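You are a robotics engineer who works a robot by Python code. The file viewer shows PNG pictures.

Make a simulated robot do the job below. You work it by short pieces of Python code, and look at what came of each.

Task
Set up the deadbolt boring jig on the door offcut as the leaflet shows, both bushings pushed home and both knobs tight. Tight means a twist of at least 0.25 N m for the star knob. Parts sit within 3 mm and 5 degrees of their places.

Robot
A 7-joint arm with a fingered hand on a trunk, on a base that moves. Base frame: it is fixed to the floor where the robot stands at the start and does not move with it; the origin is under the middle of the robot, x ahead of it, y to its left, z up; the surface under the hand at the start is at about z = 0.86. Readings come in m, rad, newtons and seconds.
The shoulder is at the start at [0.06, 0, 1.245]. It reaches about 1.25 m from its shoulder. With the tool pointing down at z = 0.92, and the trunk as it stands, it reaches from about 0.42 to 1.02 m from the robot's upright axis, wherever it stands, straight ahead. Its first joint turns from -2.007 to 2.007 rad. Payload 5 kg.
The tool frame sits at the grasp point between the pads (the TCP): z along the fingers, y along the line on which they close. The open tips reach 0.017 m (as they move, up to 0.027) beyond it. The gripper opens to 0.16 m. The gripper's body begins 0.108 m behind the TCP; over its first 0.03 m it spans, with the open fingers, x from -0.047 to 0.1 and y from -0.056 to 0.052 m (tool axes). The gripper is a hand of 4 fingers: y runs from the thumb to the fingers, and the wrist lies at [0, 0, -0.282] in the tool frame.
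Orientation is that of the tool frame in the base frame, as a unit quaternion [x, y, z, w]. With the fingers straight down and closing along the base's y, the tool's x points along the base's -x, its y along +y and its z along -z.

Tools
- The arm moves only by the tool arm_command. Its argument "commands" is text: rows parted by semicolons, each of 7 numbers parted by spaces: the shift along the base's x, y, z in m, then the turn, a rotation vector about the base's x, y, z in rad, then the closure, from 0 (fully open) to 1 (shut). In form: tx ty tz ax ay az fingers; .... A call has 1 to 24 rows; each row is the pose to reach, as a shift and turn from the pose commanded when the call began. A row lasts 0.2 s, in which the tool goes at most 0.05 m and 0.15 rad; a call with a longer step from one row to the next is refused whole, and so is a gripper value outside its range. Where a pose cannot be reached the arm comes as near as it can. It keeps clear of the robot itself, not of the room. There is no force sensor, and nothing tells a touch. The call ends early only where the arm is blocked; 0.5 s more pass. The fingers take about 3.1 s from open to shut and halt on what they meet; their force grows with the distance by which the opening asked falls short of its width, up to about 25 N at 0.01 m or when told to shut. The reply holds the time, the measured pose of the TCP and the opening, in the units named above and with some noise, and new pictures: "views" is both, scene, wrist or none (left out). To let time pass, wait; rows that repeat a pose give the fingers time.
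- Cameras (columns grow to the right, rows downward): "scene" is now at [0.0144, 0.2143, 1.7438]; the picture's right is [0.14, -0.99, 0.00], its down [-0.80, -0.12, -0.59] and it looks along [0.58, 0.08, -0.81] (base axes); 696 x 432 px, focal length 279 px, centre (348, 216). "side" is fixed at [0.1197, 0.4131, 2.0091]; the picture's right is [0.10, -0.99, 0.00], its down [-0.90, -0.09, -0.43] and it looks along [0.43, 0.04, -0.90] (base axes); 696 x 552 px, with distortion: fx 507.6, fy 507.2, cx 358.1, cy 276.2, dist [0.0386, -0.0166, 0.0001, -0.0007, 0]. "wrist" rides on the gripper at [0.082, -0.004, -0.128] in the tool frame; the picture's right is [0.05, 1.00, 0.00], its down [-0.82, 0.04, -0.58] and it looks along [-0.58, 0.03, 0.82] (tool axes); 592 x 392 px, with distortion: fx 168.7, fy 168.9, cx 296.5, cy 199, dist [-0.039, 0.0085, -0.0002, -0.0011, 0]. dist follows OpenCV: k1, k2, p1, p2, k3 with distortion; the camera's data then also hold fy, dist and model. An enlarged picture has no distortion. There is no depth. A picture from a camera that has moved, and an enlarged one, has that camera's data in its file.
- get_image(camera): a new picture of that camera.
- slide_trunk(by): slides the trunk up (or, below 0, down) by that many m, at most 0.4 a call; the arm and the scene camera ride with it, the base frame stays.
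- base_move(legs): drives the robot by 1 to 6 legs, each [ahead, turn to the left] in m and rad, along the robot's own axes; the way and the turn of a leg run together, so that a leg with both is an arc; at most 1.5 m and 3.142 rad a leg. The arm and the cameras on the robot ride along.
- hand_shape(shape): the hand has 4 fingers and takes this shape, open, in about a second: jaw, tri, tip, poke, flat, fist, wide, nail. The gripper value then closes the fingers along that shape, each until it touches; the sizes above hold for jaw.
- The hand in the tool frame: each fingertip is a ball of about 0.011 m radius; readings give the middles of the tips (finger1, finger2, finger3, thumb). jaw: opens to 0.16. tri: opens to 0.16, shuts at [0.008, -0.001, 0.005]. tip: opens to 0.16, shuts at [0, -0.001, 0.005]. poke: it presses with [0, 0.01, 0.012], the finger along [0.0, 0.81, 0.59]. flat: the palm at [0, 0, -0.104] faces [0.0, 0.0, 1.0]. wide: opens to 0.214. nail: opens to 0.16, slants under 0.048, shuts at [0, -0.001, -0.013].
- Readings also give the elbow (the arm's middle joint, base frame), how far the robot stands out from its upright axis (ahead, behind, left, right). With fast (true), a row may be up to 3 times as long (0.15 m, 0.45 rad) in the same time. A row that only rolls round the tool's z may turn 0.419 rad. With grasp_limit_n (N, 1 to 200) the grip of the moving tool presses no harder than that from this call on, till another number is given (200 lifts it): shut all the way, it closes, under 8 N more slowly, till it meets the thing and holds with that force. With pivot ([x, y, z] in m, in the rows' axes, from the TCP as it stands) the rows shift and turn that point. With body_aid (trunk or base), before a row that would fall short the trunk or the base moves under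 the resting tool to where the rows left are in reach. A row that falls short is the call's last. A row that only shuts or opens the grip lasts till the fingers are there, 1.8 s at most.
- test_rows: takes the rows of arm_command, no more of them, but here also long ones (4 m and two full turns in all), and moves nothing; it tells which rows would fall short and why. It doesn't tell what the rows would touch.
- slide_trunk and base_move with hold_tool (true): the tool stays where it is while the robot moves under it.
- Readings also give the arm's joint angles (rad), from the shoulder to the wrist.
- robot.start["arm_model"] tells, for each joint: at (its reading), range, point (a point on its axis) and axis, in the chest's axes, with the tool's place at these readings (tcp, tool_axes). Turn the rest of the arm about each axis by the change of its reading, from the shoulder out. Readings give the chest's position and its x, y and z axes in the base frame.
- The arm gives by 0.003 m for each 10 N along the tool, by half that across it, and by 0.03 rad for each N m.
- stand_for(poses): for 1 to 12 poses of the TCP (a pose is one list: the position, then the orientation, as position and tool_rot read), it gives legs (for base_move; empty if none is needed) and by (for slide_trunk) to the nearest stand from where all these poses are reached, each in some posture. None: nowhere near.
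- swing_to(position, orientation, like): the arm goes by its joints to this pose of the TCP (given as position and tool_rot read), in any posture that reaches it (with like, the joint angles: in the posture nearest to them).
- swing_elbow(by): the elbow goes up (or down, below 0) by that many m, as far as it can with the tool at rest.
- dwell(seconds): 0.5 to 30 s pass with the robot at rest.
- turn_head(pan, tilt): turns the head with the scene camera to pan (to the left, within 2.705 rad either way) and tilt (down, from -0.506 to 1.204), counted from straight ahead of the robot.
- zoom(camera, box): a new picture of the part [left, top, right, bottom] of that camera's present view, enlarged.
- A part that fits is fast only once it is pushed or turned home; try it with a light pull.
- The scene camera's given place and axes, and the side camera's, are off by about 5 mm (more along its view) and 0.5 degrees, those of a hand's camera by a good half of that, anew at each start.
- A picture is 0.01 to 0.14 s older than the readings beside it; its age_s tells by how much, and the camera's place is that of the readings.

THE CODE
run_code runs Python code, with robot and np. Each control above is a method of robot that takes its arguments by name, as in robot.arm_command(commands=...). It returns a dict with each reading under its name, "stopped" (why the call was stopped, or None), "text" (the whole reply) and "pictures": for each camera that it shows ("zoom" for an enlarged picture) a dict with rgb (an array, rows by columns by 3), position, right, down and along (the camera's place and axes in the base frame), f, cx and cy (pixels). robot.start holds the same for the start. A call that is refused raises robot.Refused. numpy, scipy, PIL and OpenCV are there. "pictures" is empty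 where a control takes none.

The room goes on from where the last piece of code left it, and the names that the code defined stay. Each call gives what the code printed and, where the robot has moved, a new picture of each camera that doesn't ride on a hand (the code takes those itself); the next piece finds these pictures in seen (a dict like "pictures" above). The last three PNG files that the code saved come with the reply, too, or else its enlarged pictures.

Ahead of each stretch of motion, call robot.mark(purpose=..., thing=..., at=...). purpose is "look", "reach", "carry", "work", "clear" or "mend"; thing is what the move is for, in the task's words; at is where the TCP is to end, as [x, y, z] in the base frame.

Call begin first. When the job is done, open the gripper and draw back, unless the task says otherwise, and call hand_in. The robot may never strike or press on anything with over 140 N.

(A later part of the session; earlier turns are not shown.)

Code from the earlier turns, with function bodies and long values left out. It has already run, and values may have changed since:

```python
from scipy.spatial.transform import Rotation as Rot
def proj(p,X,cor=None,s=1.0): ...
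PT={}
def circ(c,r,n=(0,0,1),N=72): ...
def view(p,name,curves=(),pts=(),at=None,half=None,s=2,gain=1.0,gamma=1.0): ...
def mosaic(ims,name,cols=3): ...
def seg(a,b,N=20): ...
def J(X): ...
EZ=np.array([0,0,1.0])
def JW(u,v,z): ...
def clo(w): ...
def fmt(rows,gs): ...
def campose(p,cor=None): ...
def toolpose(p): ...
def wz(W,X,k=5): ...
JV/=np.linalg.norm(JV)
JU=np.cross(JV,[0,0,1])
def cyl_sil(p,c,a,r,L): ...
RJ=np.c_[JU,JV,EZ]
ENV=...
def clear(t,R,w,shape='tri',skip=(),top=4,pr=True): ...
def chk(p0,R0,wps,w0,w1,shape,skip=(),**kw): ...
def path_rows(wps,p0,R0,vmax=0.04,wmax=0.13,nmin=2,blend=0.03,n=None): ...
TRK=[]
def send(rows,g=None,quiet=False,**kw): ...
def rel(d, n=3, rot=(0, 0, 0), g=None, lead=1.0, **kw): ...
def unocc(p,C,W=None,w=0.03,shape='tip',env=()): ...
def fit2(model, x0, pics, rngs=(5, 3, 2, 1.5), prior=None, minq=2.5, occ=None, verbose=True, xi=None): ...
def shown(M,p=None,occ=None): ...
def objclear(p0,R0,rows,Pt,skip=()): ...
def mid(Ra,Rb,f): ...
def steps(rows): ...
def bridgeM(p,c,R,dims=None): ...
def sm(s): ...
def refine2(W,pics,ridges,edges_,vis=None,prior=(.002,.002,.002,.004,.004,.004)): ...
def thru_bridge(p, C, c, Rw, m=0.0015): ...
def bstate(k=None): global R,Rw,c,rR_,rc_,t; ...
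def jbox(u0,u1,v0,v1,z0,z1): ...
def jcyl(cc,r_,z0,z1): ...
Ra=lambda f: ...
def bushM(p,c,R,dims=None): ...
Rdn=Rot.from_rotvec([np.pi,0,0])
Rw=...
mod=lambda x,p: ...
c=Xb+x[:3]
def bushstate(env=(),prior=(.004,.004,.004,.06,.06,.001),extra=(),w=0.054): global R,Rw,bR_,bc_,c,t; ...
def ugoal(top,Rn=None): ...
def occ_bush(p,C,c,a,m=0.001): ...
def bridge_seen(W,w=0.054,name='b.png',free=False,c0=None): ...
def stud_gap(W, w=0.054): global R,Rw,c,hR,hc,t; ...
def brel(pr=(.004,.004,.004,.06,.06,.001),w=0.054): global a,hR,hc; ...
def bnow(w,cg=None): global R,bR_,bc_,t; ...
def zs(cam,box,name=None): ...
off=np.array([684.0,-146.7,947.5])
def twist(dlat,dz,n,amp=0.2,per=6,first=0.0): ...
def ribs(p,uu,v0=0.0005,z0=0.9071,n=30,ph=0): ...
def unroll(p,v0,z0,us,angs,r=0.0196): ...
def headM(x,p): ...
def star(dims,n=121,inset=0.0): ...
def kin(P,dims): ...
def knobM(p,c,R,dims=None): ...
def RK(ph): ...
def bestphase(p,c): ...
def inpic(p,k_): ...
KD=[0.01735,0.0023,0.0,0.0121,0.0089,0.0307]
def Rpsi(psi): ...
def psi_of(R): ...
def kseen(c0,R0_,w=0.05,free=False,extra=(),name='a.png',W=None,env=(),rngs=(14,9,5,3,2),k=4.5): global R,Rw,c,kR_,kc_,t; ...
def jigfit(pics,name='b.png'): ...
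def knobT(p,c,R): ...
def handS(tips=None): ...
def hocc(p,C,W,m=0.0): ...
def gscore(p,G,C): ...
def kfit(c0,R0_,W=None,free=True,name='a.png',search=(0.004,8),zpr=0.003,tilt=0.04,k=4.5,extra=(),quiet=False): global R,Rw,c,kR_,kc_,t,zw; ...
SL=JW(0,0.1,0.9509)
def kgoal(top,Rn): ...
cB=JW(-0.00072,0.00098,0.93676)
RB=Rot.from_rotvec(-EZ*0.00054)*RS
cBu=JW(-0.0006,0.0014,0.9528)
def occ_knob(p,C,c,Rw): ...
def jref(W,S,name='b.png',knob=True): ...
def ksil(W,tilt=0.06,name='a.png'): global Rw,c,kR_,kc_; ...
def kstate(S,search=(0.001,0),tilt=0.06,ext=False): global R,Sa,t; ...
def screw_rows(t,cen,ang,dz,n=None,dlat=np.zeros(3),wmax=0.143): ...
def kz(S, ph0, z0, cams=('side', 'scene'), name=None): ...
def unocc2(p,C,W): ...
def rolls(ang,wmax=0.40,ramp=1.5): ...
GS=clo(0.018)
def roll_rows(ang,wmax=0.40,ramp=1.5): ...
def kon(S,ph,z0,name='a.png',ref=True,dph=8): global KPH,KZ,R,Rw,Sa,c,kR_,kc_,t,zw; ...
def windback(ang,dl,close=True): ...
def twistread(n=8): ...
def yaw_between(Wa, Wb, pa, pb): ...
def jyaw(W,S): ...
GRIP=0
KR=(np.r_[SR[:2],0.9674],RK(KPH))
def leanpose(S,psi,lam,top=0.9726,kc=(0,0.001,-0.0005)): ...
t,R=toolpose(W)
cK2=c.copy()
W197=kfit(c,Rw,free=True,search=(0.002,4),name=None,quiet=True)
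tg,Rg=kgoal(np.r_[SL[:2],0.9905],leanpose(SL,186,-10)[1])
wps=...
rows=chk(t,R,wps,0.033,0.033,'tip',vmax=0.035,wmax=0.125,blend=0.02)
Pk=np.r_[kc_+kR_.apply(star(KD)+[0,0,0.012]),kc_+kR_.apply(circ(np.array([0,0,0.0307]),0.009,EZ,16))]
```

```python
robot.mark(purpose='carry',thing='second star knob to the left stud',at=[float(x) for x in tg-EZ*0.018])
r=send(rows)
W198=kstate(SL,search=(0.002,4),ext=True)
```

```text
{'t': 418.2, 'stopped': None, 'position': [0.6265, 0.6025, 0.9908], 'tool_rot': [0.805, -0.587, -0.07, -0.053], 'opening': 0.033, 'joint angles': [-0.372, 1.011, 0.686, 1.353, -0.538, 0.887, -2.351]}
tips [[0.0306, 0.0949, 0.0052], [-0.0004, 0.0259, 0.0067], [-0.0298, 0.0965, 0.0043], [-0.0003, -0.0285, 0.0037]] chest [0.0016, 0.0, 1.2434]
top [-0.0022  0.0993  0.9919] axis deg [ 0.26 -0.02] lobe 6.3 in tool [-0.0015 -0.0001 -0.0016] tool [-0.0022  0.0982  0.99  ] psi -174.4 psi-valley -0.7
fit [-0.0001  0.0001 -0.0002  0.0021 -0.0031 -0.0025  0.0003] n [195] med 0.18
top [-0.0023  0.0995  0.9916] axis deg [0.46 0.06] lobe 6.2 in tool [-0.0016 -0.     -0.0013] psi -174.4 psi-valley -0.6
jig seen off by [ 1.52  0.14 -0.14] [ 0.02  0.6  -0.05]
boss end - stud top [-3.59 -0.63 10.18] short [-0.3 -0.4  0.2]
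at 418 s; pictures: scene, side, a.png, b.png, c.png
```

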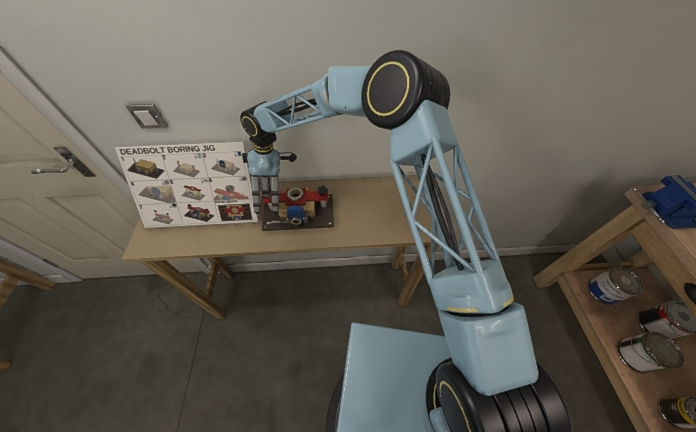

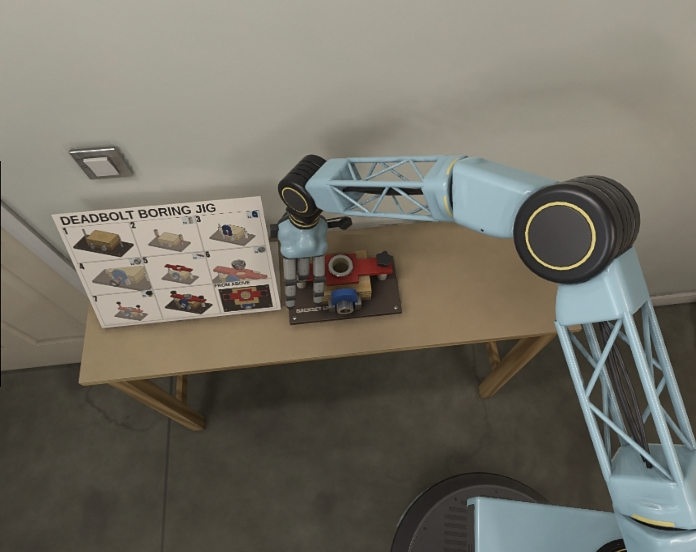

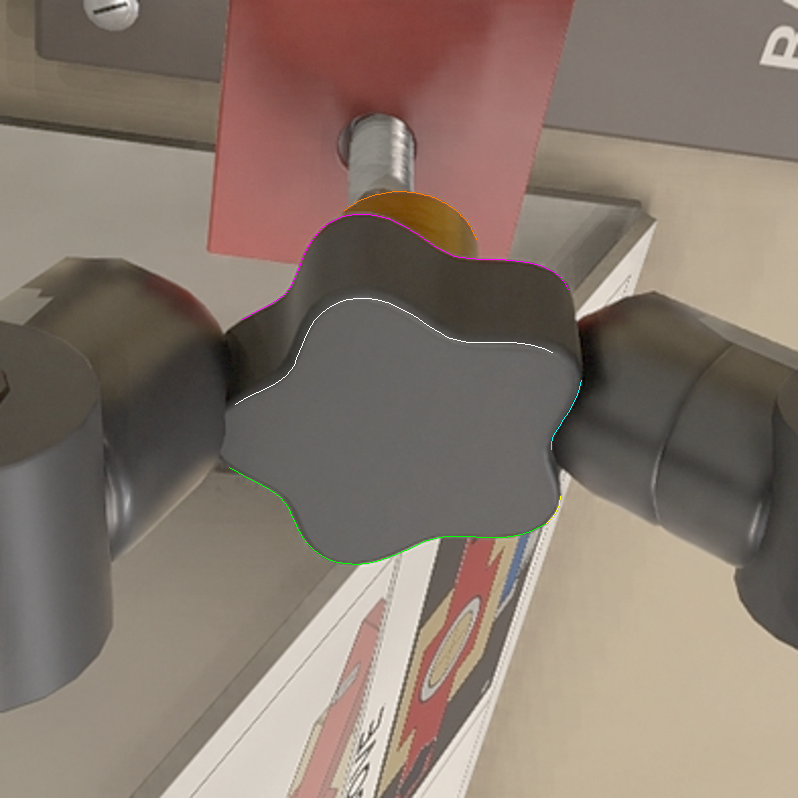

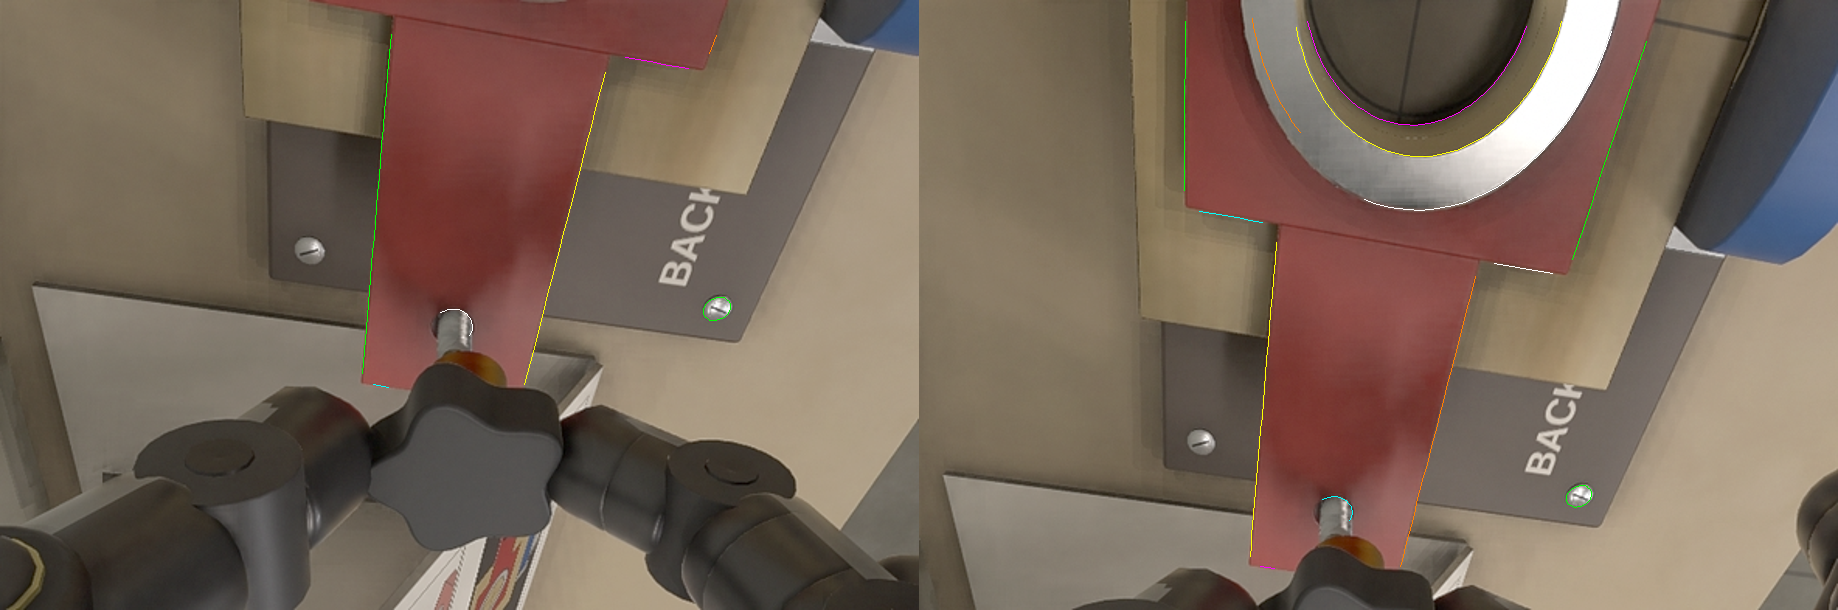

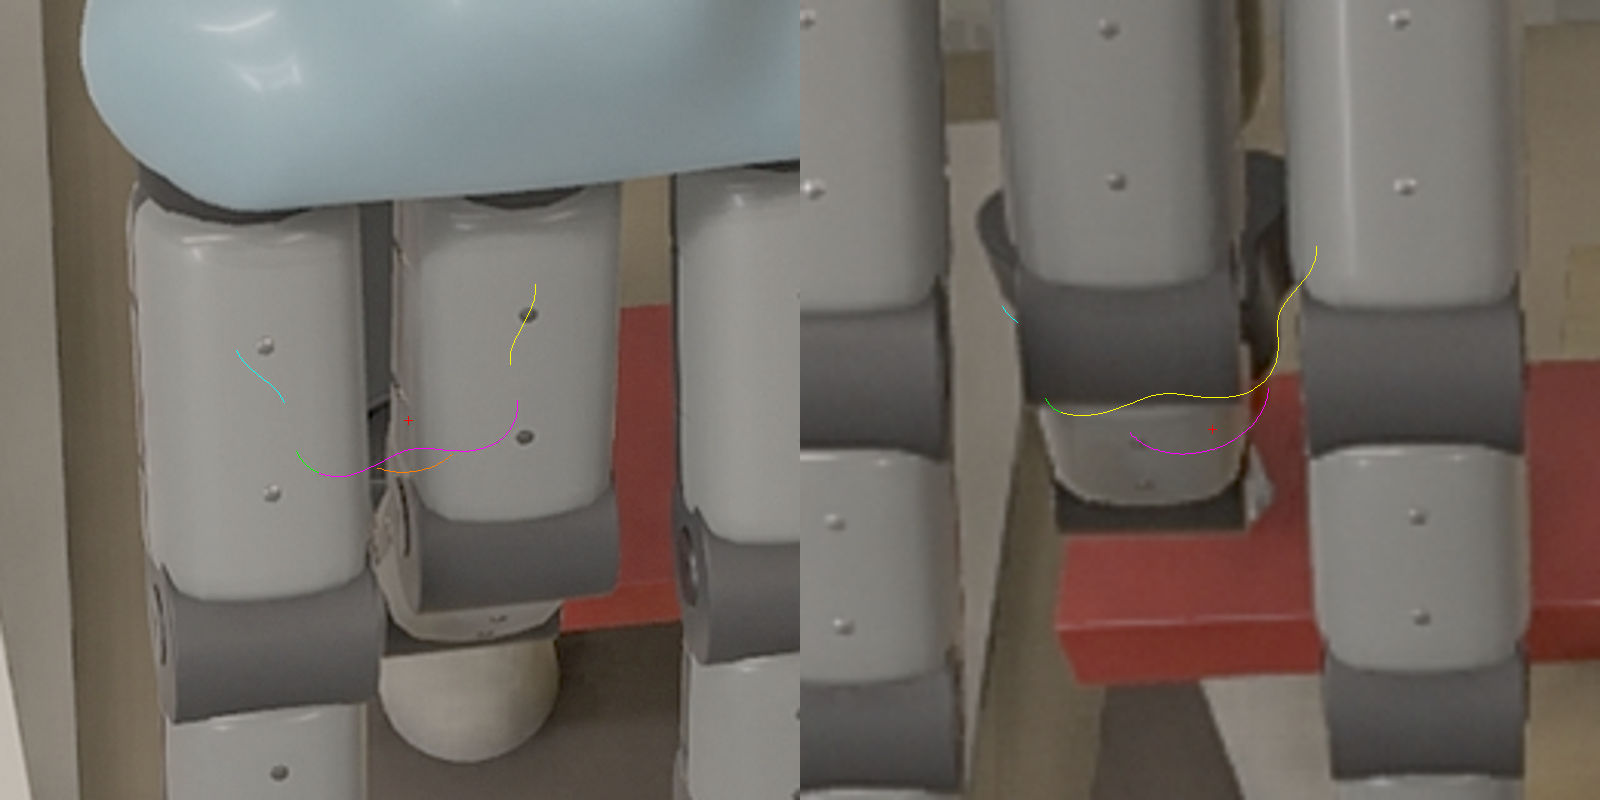

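```python
print({k:np.round(J(np.array(v)),4) for k,v in PT.items()})
print(J(cB),RB.as_euler('xyz',degrees=True),J(cBu))
W=W198; z=wz(W,SL-EZ*0.008,6)
cv=[circ(SL-EZ*0.0141,0.004,EZ,30)]+list(cyl_sil(z,SL-EZ*0.008,EZ,0.004,0.012))
view(z,'a.png',cv,pts=[SL],at=SL-EZ*0.008,half=110,s=4,gamma=0.8)
```

```text
{'blkBL': array([0.0496, 0.0647, 0.925 ]), 'blkBR': array([ 0.0495, -0.0644,  0.9249]), 'blkFL': array([-0.0594,  0.0649,  0.9249]), 'blkFR': array([-0.0595, -0.0644,  0.9249]), 'bushL': array([ 0.0738, -0.4932,  0.8877]), 'bushS': array([-0.0204, -0.2388,  0.8952]), 'cross': array([-0.    ,  0.    ,  0.9252]), 'hole1': array([ 0.0701, -0.3945,  0.8722]), 'hole2': array([-0.1299, -0.394 ,  0.8721]), 'mid': array([-0.0594,  0.    ,  0.925 ]), 'pLbo': array([-0.0607,  0.0382,  0.9052]), 'pLfo': array([-0.0826,  0.038 ,  0.9051]), 'pLli': array([-0.0776,  0.0241,  0.9051]), 'pRbo': array([-0.0609, -0.0382,  0.9052]), 'pRfo': array([-0.0827, -0.0382,  0.9051]), 'pRli': array([-0.0774, -0.0241,  0.9051]), 'scrBR': array([ 0.0421, -0.1219,  0.8729]), 'scrFL': array([-0.0869,  0.122 ,  0.8729]), 'scrFR': array([-0.087 , -0.1219,  0.8729]), 'sp1': array([-0.0406, -0.3061,  0.9134]), 'sp2': array([-0.0567, -0.507 ,  0.913 ]), 'studL': array([0.    , 0.1   , 0.9509]), 'studR': array([ 0.    , -0.1   ,  0.9509]), 'tabBR': array([ 0.1492, -0.5543,  0.8598]), 'tabFR': array([-0.1851, -0.5545,  0.8598]), 'holeC': array([-0.0299, -0.3942,  0.8722]), 'sp1_old': array([ 0.0087, -0.3126,  0.913 ]), 'knob1': array([ 0.0974, -0.2346,  0.8892]), 'knob2': array([-0.1231, -0.4929,  0.8913])}
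[-0.0007  0.001   0.9368] [  0.       0.     -77.7557] [-0.0006  0.0014  0.9528]
at 418 s; pictures: a.png
```

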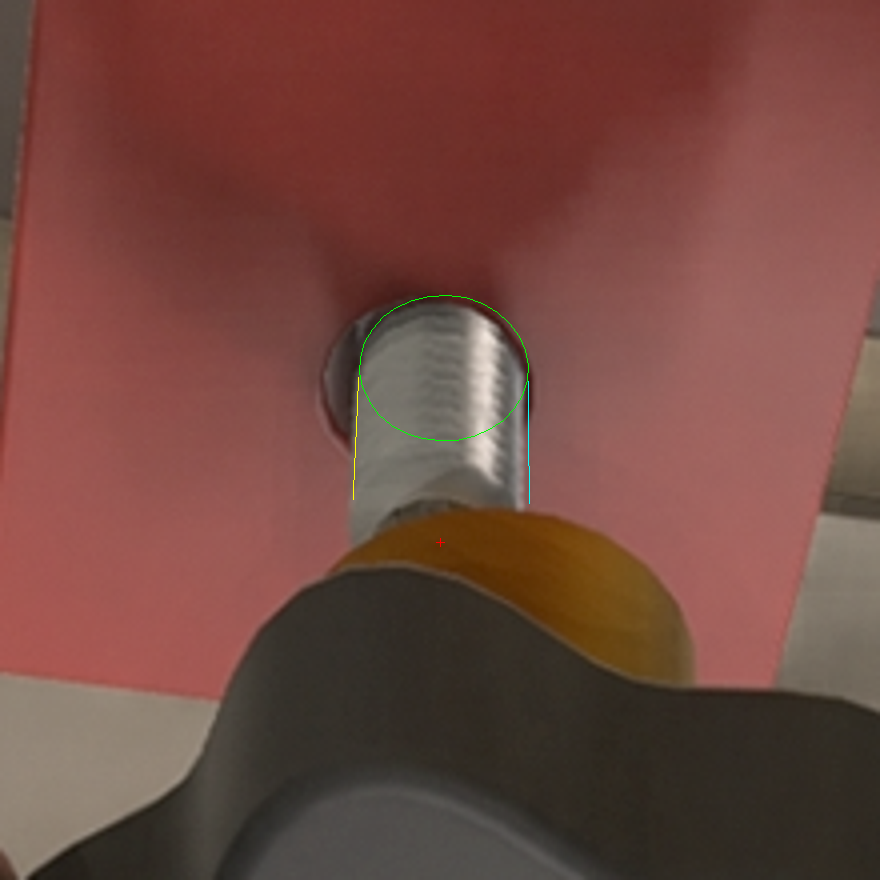

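```python
PT['scrBL']=JW(0.0421,0.122,0.8729)
def statL(p,W,knob=True):
    M=[]
    def add(C,mk=None,env=(),bush=False):
        mk=np.ones(len(C),bool) if mk is None else mk
        uv=proj(p,C); H_,W_=p['rgb'].shape[:2]; ok=mk&(uv[:,0]>12)&(uv[:,0]<W_-12)&(uv[:,1]>12)&(uv[:,1]<H_-12)&((C-campose(p)[0])@campose(p)[1][:,2]>0.02)&hocc(p,C,W,0.003)
        if knob: ok&=occ_knob(p,C,c,Rw)
        if env: ok&=unocc(p,C,None,env=env)
        if bush: ok&=occ_bush(p,C,cBu,-EZ)
        M.append((C,ok))
    for C in cyl_sil(p,SL-EZ*0.0075,EZ,0.004,0.012): add(C)
    for k_ in('scrFL','scrBL'): add(circ(np.array(PT[k_]),0.0042,EZ,30),env=('guide','bridgeA','bridgeB','block','spL'))
    for a_,b_ in(((0.0496,0.0647),(0.019,0.0647)),((-0.019,0.0648),(-0.0594,0.0649)),((0.0496,0.062),(0.0496,-0.02)),((-0.0594,0.062),(-0.0594,0.034))):
        A=JW(*a_,0.925);B=JW(*b_,0.925); d=(B-A)/np.linalg.norm(B-A); C=seg(A+d*0.002,B-d*0.002,20)
        n=np.cross(d,EZ); n*=np.sign(n@(A-JW(0,0,0.925))); f=((campose(p)[0]-C)@n)/np.linalg.norm(campose(p)[0]-C,axis=1)
        add(C,f<-0.02,env=('guide','bridgeA','bridgeB'),bush=True)
    return M
def dynL(p,W,cB_,RB_,cBu_,knob=True):
    out=[]; Mb=bridgeM(p,cB_,RB_); Mu=bushM(p,cBu_,Rdn)
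    for i,(C,mk) in enumerate(Mb+Mu):
        uv=proj(p,C); H_,W_=p['rgb'].shape[:2]; ok=mk&(uv[:,0]>12)&(uv[:,0]<W_-12)&(uv[:,1]>12)&(uv[:,1]<H_-12)&((C-campose(p)[0])@campose(p)[1][:,2]>0.02)&hocc(p,C,W,0.003)
        if knob: ok&=occ_knob(p,C,c,Rw)
        if i<len(Mb): ok&=occ_bush(p,C,cBu_,-EZ)&unocc(p,C,None,env=('guide','studL','studR'))
        out.append((C,ok))
    return out[:len(Mb)],out[len(Mb):]
def jrefL(W,free=False,name='b.png',knob=True,rngs=(8,5,3,2)):
    global XL
    pics=[wz(W,SL-EZ*0.03,2.6),wz(W,(SL+cBu)/2-EZ*0.01,2.4)]
    ST={id(p):(statL(p,W,knob),)+dynL(p,W,cB,RB,cBu,knob) for p in pics}
    def mod(x,p):
        s_,b_,u_=ST[id(p)]; Q=Rot.from_rotvec(x[3:6]); T=lambda C:SL+x[:3]+Q.apply(C-SL); Qb=Rot.from_rotvec(EZ*x[8])
        return [(T(C),m) for C,m in s_]+[(T(cB+JU*x[6]+JV*x[7]+Qb.apply(C-cB)),m) for C,m in b_]+[(T(C+JU*x[9]+JV*x[10]),m) for C,m in u_]
    x=fit2(mod,np.zeros(11),pics,rngs=rngs,prior=[.002]*3+[.003]*3+([.002,.002,.02,.002,.002] if free else [.0001,.0001,.001,.0001,.0001]),verbose=False); XL=x
    print('jig seen off by',np.round(x[:3]@RJ*1000,2),np.round(np.degrees(x[3:6]@RJ),2),'bridge',np.round(x[6:8]*1000,2),round(np.degrees(x[8]),2),'bush',np.round(x[9:]*1000,2))
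    if name: mosaic([view(p,None,shown(mod(x,p)),s=920/p['rgb'].shape[1],gamma=0.7) for p in pics],name,2)
    return SL+x[:3]
Sa=jrefL(W198,free=True)
a=Rw.apply(EZ); print('boss end - stud top',np.round((c+a*KD[5]-Sa)@RJ*1000,2))
```

```text
jig seen off by [0.13 0.22 0.08] [ 0.17 -0.02  0.03] bridge [ 0.85 -0.26] -0.31 bush [ 1.08 -0.08]
boss end - stud top [-2.2  -0.7   9.96]
at 418 s; pictures: b.png
```

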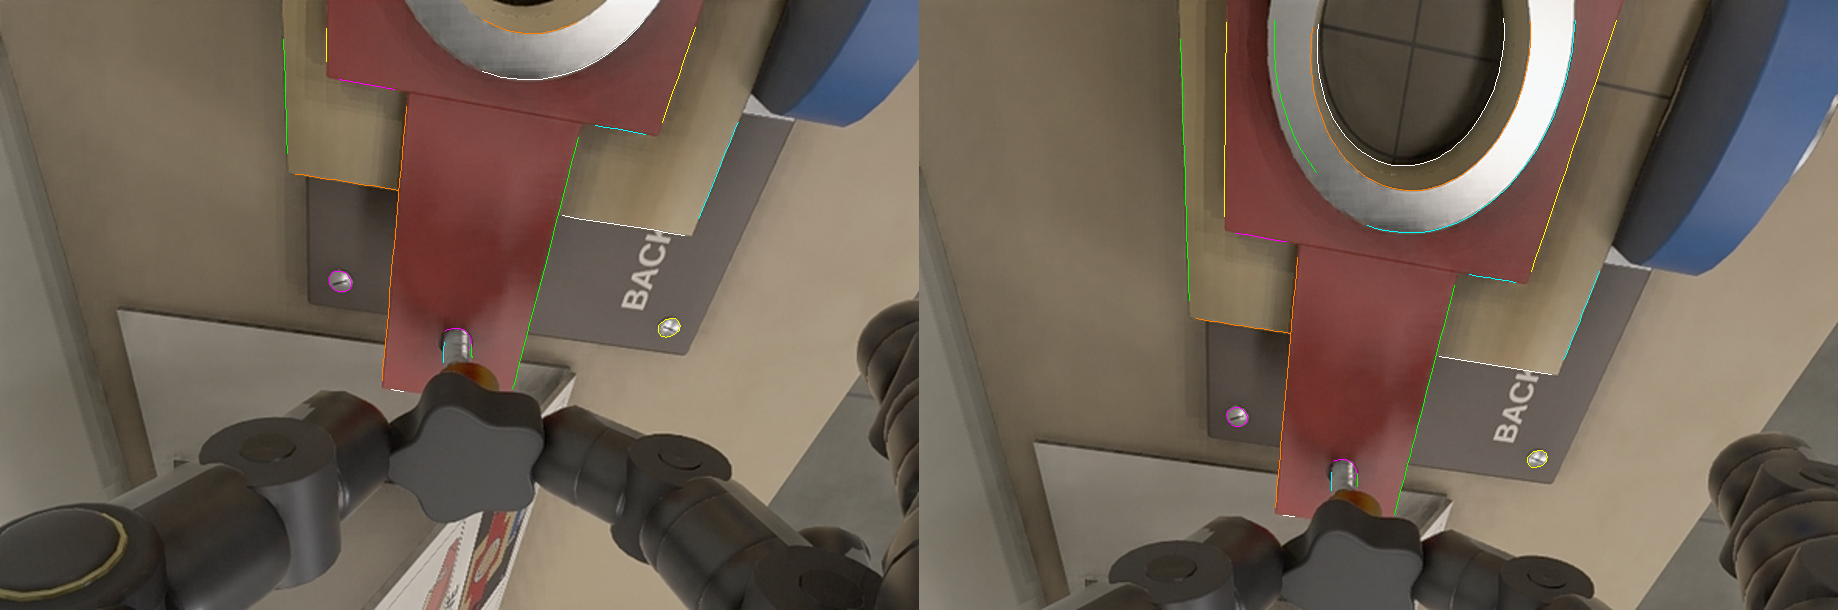

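```python
cB=cB+JU*XL[6]+JV*XL[7]; RB=Rot.from_rotvec(EZ*XL[8])*RB; cBu=cBu+JU*XL[9]+JV*XL[10]
jref=lambda W,S,name='b.png',knob=True: jrefL(W,False,name,knob)
r=rel(JU*0.0023+JV*0.0007-EZ*0.008,n=3,lead=1.5)
W199=kstate(SL)
```

```text
{'t': 419.0, 'stopped': None, 'position': [0.6289, 0.6036, 0.9843], 'tool_rot': [0.805, -0.587, -0.07, -0.053], 'opening': 0.033, 'joint angles': [-0.375, 1.023, 0.682, 1.344, -0.541, 0.881, -2.354]}
tips [[0.0306, 0.0949, 0.0052], [-0.0004, 0.0259, 0.0067], [-0.0298, 0.0965, 0.0043], [-0.0003, -0.0285, 0.0037]] chest [0.0017, 0.0003, 1.2434]
top [-0.      0.0996  0.9837] axis deg [0.13 0.08] lobe 6.2 in tool [-0.0015 -0.0002 -0.0016] tool [-0.0001  0.0984  0.9819] psi -174.4 psi-valley -0.6
fit [-0.0002  0.0001 -0.0002  0.0033 -0.0049 -0.0008  0.0003] n [199] med 0.17
top [-0.0002  0.0997  0.9835] axis deg [0.44 0.2 ] lobe 6.2 in tool [-0.0016 -0.     -0.0013] psi -174.4 psi-valley -0.5
jig seen off by [-0.22 -0.51 -0.76] [ 0.24 -0.12  0.  ] bridge [0.02 0.01] 0.0 bush [0.03 0.  ]
boss end - stud top [0.3  0.35 2.65] short [-0.6 -0.3 -1.3]
at 419 s; pictures: scene, side, a.png, b.png
```

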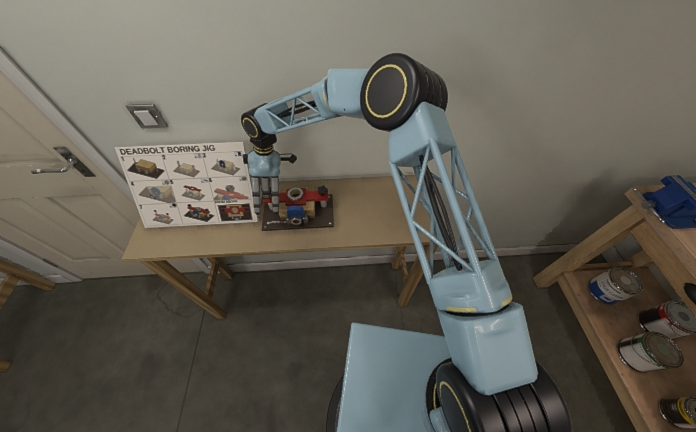

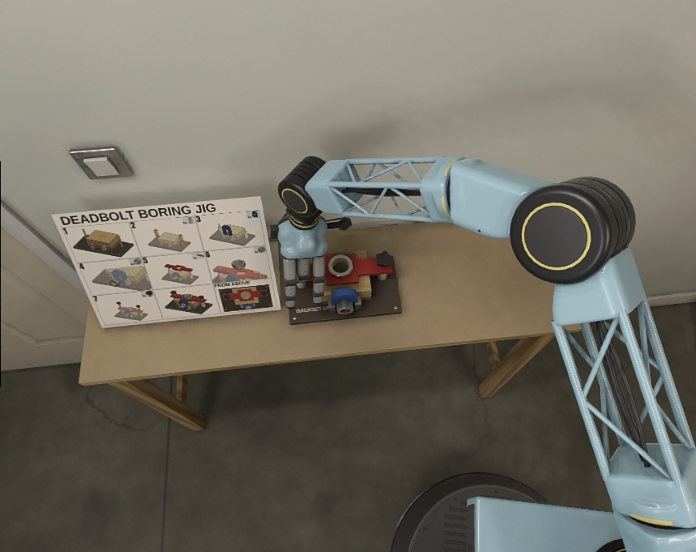

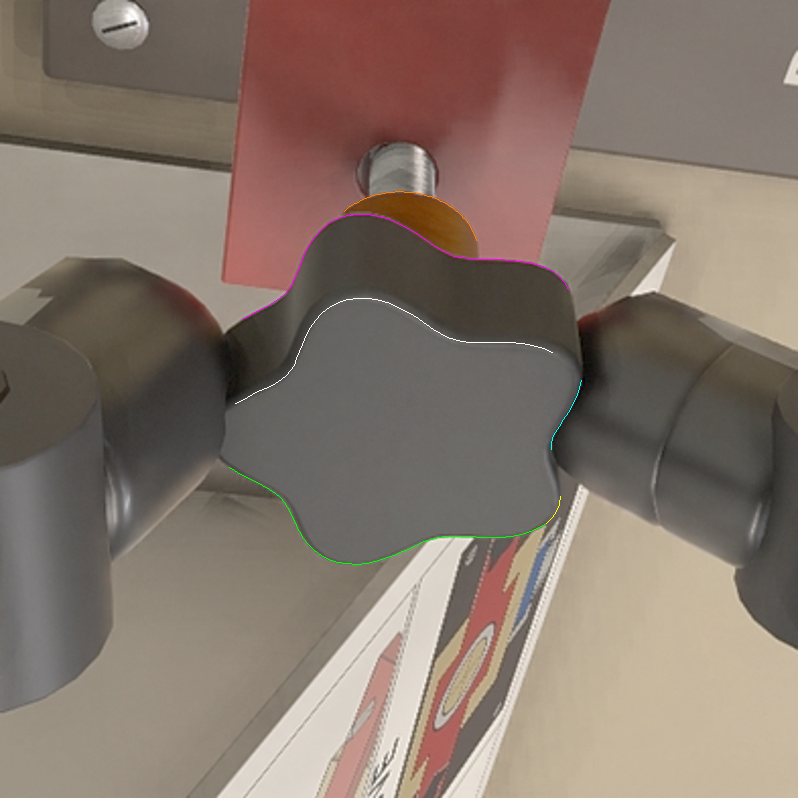

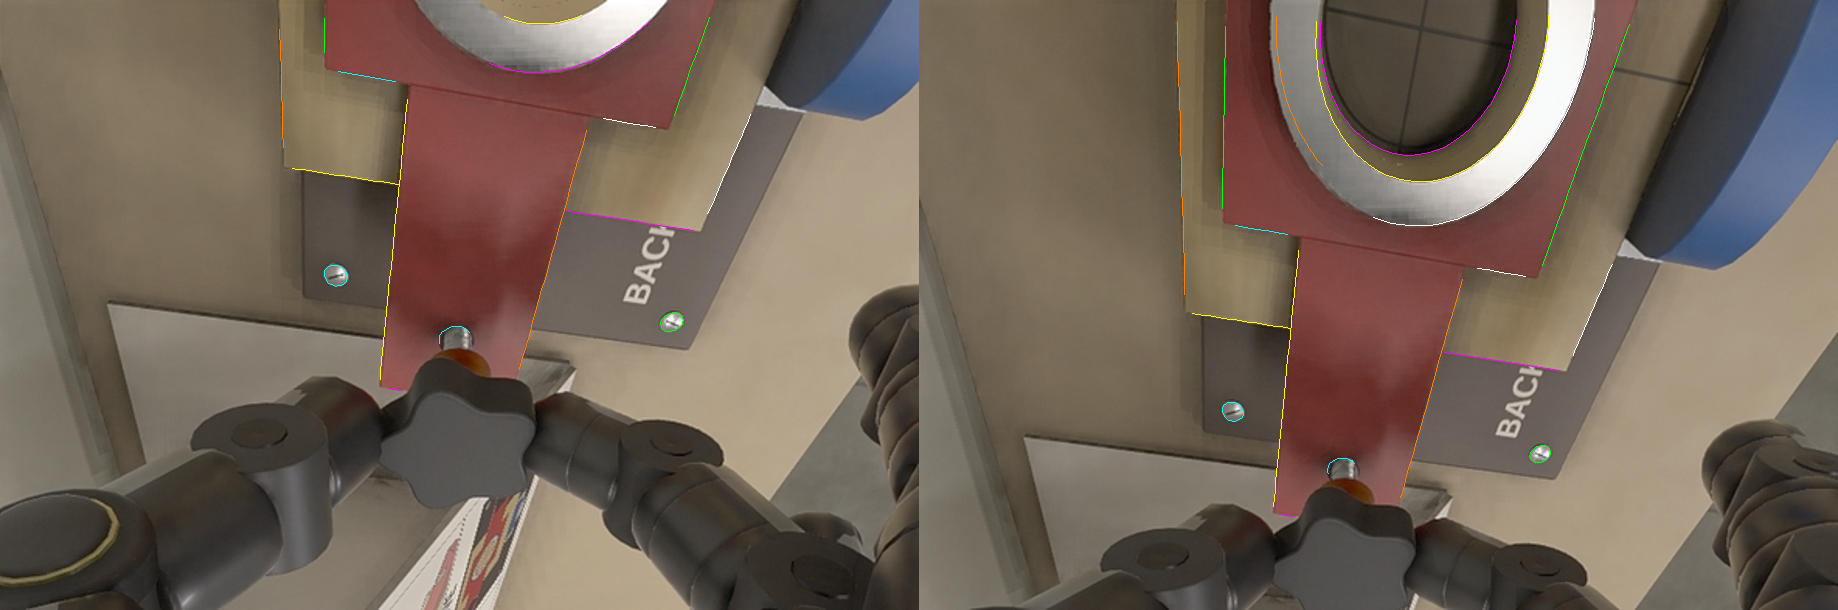

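```python
r=rel(-JU*0.0001-JV*0.0002-EZ*0.013,n=5)
W200=kstate(SL)
```

```text
{'t': 420.2, 'stopped': None, 'position': [0.6285, 0.6039, 0.9719], 'tool_rot': [0.805, -0.587, -0.071, -0.053], 'opening': 0.0331, 'joint angles': [-0.377, 1.035, 0.675, 1.344, -0.546, 0.867, -2.353]}
tips [[0.0306, 0.0949, 0.0052], [-0.0004, 0.0259, 0.0067], [-0.0298, 0.0965, 0.0043], [-0.0003, -0.0285, 0.0037]] chest [0.0015, 0.0001, 1.2435]
top [0.0014 0.0992 0.9736] axis deg [-0.2   0.34] lobe 6.0 in tool [-0.0014 -0.0002 -0.0021] tool [0.0013 0.0981 0.9714] psi -174.5 psi-valley -0.5
fit [-0.0001  0.0001 -0.0002  0.0027 -0.0038  0.0002  0.0005] n [198] med 0.21
top [0.0013 0.0993 0.9735] axis deg [0.05 0.44] lobe 6.0 in tool [-0.0015 -0.0001 -0.0019] psi -174.5 psi-valley -0.5
jig seen off by [ 1.06 -0.43  0.42] [ 0.14 -0.09 -0.02] bridge [0.06 0.  ] -0.02 bush [0.02 0.01]
boss end - stud top [ 0.22 -0.07 -8.54] short [-0.3 -0.9 -1.9]
at 420 s; pictures: scene, side, a.png, b.png
```

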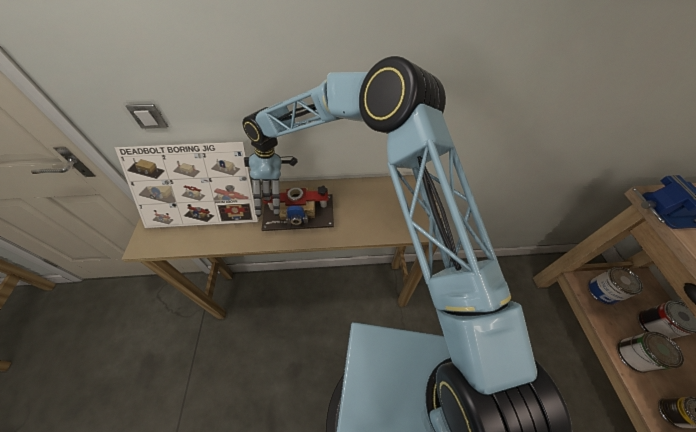

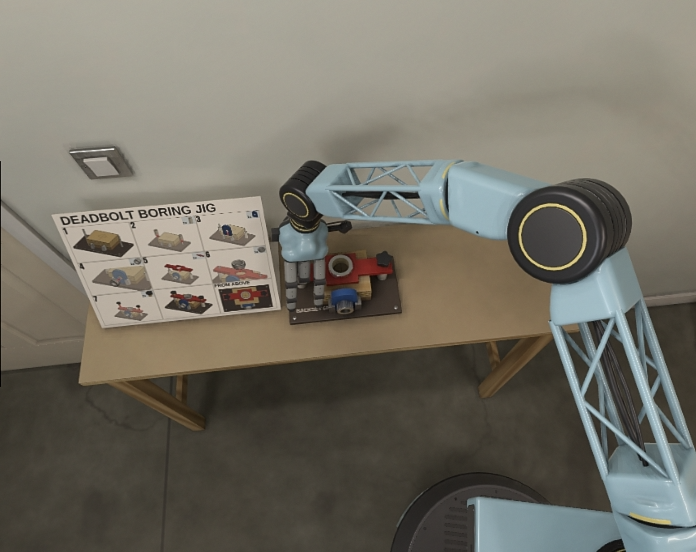

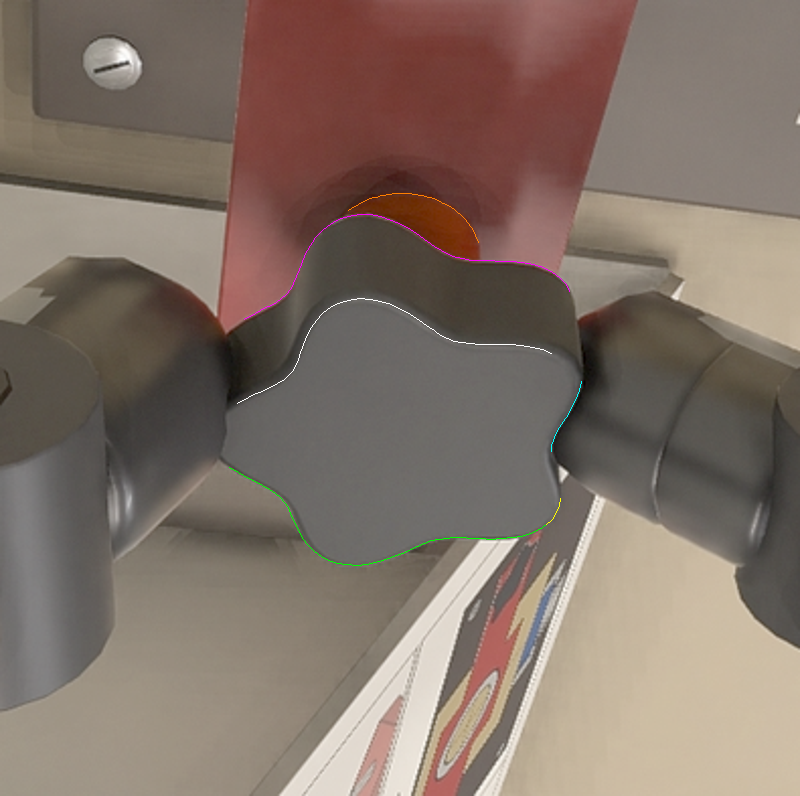

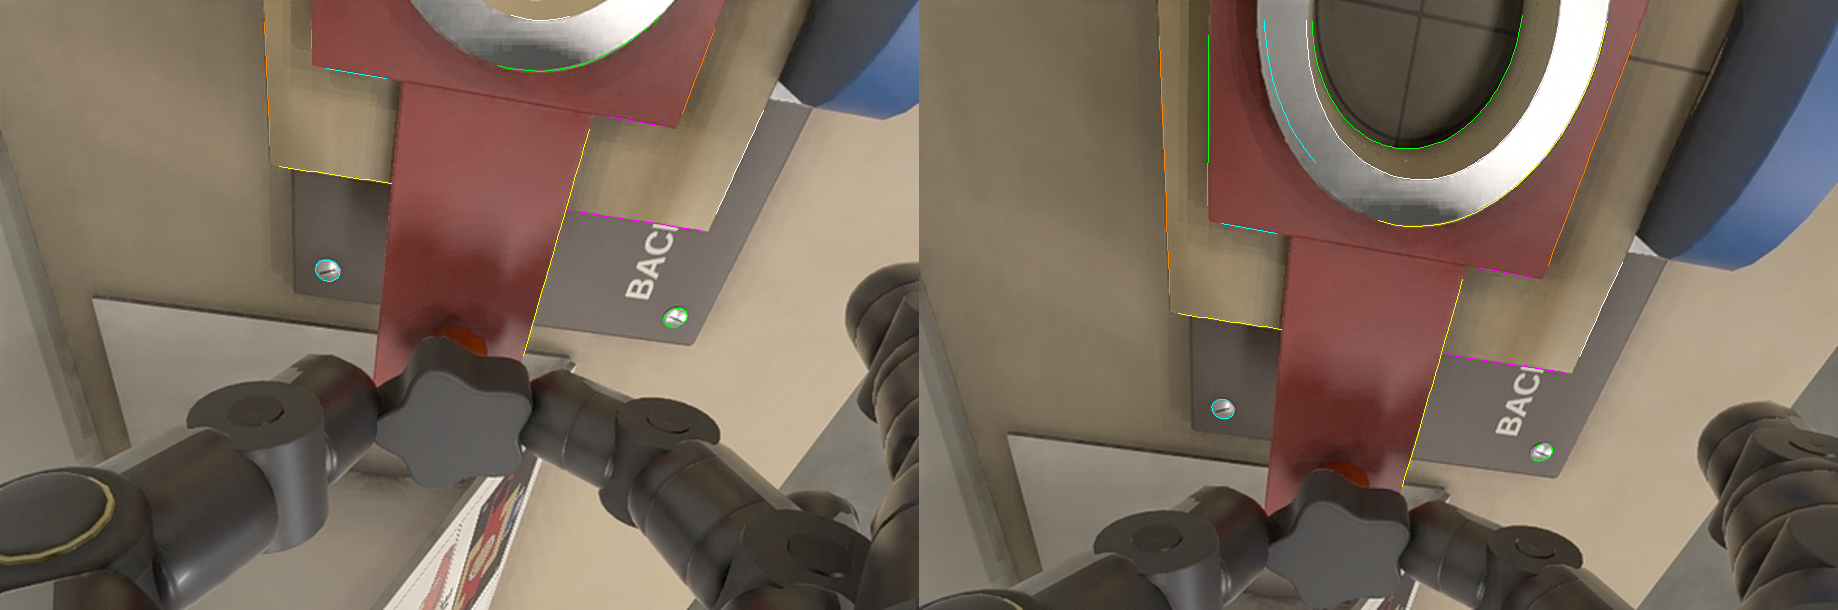

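```python
cen=np.r_[Sa[:2],t[2]]
rows=screw_rows(t,cen,np.radians(57),-0.001)
print(steps(rows),[clear(t+r_[:3],Rot.from_rotvec(r_[3:])*R,0.033,'tip',skip=('studL',),pr=False)[0] for r_ in rows])
robot.mark(purpose='work',thing='second star knob: screw it down',at=[float(x) for x in t-EZ*0.005])
r=send(rows)
W201=kstate(SL)
```

```text
(np.float64(0.0002495516963455612), 0.14211966766239562) [(17.7, 'bridgeA', 'f2'), (17.5, 'bridgeA', 'f2'), (17.3, 'bridgeA', 'f2'), (17.0, 'bridgeA', 'f2'), (16.6, 'bridgeA', 'f2'), (16.4, 'bridgeA', 'f2'), (16.3, 'bridgeA', 'f2'), (16.2, 'bridgeA', 'f2')]
{'t': 422.2, 'stopped': None, 'position': [0.626, 0.6027, 0.9711], 'tool_rot': [-0.429, 0.899, 0.041, 0.079], 'opening': 0.0331, 'joint angles': [-0.602, 0.901, 0.33, 1.447, -0.38, 0.675, -1.391]}
tips [[0.0306, 0.0949, 0.0052], [-0.0004, 0.0259, 0.0067], [-0.0298, 0.0965, 0.0043], [-0.0003, -0.0285, 0.0037]] chest [0.0012, 0.0003, 1.2435]
top [0.0005 0.1001 0.9738] axis deg [0.28 0.2 ] lobe 22.1 in tool [-0.0014 -0.     -0.0019] tool [-0.0003  0.0995  0.9717] psi 128.8 psi-valley -1.3
fit [ 0.0001  0.0001 -0.0002  0.0004  0.0023  0.0007 -0.0007] n [200] med 0.17
top [0.0007 0.1002 0.9736] axis deg [0.15 0.26] lobe 22.1 in tool [-0.0016 -0.     -0.0017] psi 128.8 psi-valley -1.3
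jig seen off by [1.12 0.28 0.62] [ 0.14  0.12 -0.  ] bridge [-0.15 -0.05] -0.23 bush [-0.39 -0.04]
boss end - stud top [-0.36  0.05 -8.57] short [ 1.1  0.3 -2.1]
at 422 s; pictures: scene, side, a.png, b.png
```

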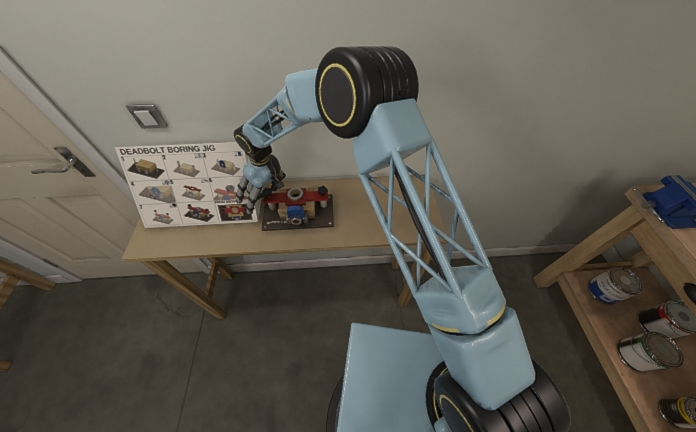

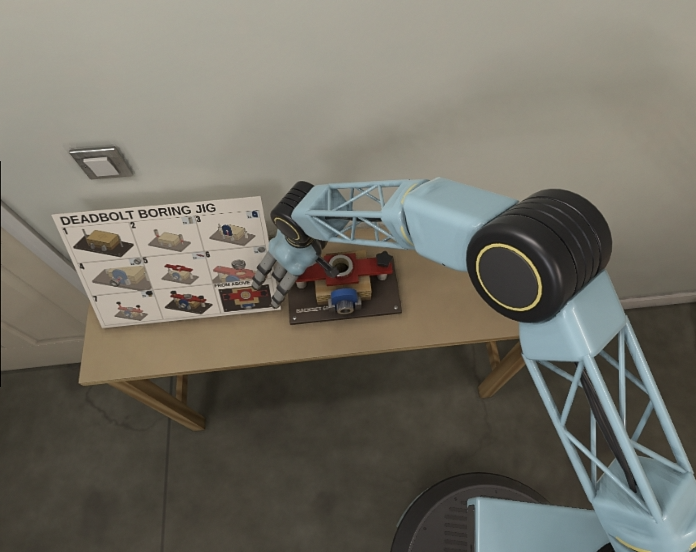

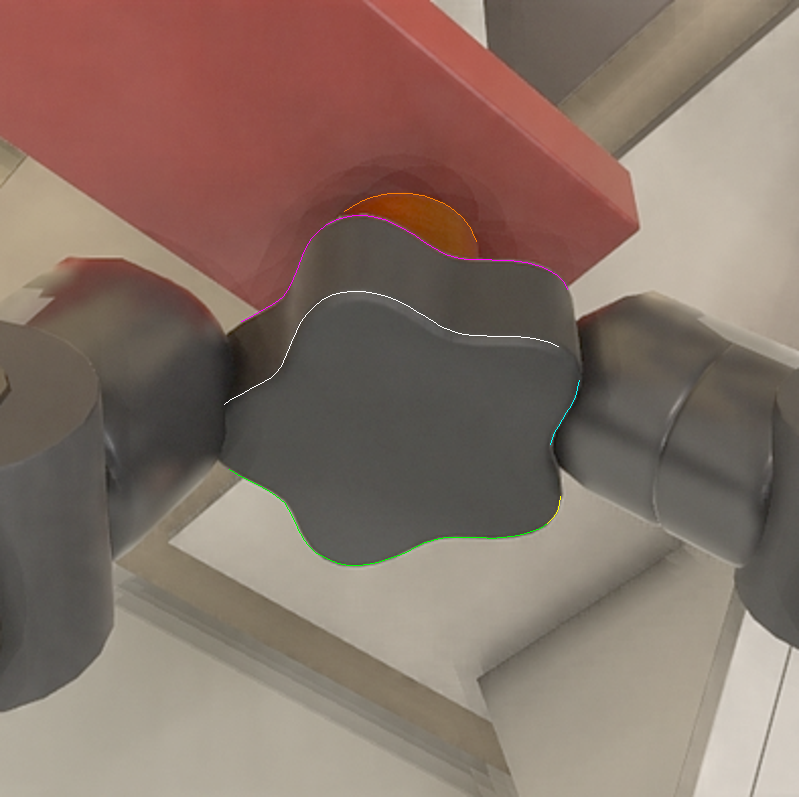

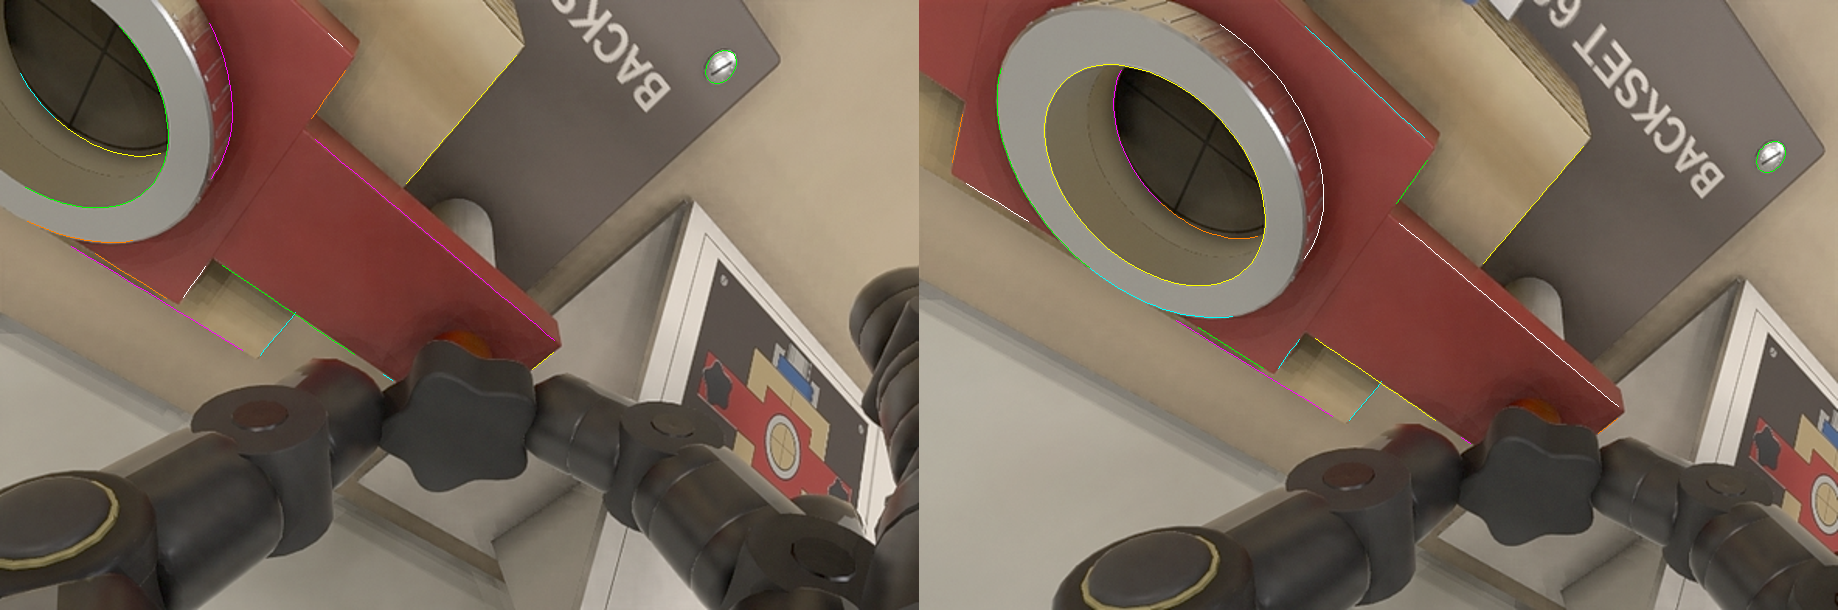

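```python
def dirv(a): return JU*np.cos(np.radians(a))+JV*np.sin(np.radians(a))
def Rlean(psi,lam): return Rpsi(psi)*Rot.from_rotvec([0,np.radians(lam),0])
def tcp_for(ball,ang,rho,zb,Rn): return np.r_[SL[:2],zb]+dirv(ang)*rho-Rn.apply(ball)
FB=np.array([-0.0003,0.0349,0.0066]); TB=np.array([-0.0002,-0.0359,0.0048])
for psi in (160,166,172,178):
  for lam in (0,-5):
    Rn=Rlean(psi,lam); out=[]
    for zb in (0.968,0.9624):
        for th_ in np.linspace(62,-62,7):
            out+=clear(tcp_for(FB,psi+th_,0.0265,zb,Rn),Rn,0.05,'tip',skip=('studL',),pr=False)[:3]
            out+=clear(tcp_for(TB,psi+180+th_,0.0265,zb+0.0018,Rn),Rn,0.05,'tip',skip=('studL',),pr=False)[:3]
    b={}
    for d,k,l in out: b[(k,l)]=min(d,b.get((k,l),99))
    print(psi,lam,sorted((d,k) for k,d in b.items())[:5])
for Wn,S_ in ((W198,(0.13,0.22,0.08)),(W199,(-0.22,-0.51,-0.76)),(W200,(1.06,-0.43,0.42)),(W201,(1.12,0.28,0.62))):
    e=[x for x in TRK if x[0] is Wn][0]; tt_,RR_=toolpose(Wn); tr=J(tt_)*1000-np.array(S_)
    print(np.round(tr,1),'true-cmd',np.round(tr-(J(e[1])*1000+off),1),'true-read',np.round(tr-J(e[3])*1000,1), 'rot',np.round(np.degrees((RR_*e[2].inv()).as_rotvec()),1))
```

```text
160 0 [(4.3, ('leaflet', 'palm')), (5.4, ('leaflet', 'back')), (14.8, ('bridgeA', 'f2')), (15.3, ('bridgeA', 'th')), (15.4, ('leaflet', 'f2'))]
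160 -5 [(11.1, ('leaflet', 'back')), (14.8, ('bridgeA', 'f2')), (15.3, ('bridgeA', 'th')), (15.8, ('leaflet', 'palm')), (16.8, ('leaflet', 'f2'))]
166 0 [(-0.5, ('leaflet', 'palm')), (11.4, ('leaflet', 'back')), (14.8, ('bridgeA', 'f2')), (15.3, ('bridgeA', 'th')), (18.1, ('leaflet', 'f2'))]
166 -5 [(10.8, ('leaflet', 'palm')), (14.8, ('bridgeA', 'f2')), (15.3, ('bridgeA', 'th')), (16.1, ('leaflet', 'back')), (18.2, ('leaflet', 'f2'))]
172 0 [(-7.2, ('leaflet', 'palm')), (14.8, ('bridgeA', 'f2')), (15.3, ('bridgeA', 'th')), (15.8, ('guide', 'f1')), (17.9, ('leaflet', 'back'))]
172 -5 [(4.4, ('leaflet', 'palm')), (14.8, ('bridgeA', 'f2')), (15.3, ('bridgeA', 'th')), (15.4, ('guide', 'f1')), (19.0, ('leaflet', 'f2'))]
178 0 [(-9.4, ('leaflet', 'palm')), (8.5, ('guide', 'f1')), (14.8, ('bridgeA', 'f2')), (15.3, ('bridgeA', 'th')), (15.7, ('leaflet', 'th'))]
178 -5 [(-0.4, ('leaflet', 'palm')), (7.9, ('guide', 'f1')), (14.8, ('bridgeA', 'f2')), (15.3, ('bridgeA', 'th')), (19.3, ('leaflet', 'th'))]
[ -2.4  98.  990. ] true-cmd [-1.5 -0.8 -1.1] true-read [-1.8 -1.2 -0.8] rot [141.7  86.7  11.9]
[  0.2  98.9 982.7] true-cmd [-1.3 -0.5 -0.4] true-read [-1.9 -0.8 -1.6] rot [141.8  86.7  12. ]
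[  0.2  98.6 970.9] true-cmd [-1.2 -0.7  0.9] true-read [-1.5 -1.5 -1. ] rot [141.8  86.5  11.9]
[ -1.4  99.2 971. ] true-cmd [-1.5 -0.5  2. ] true-read [-0.4 -0.3 -0.1] rot [150.2 -71.4  11.6]
at 422 s; pictures: none, as the robot has not moved
```

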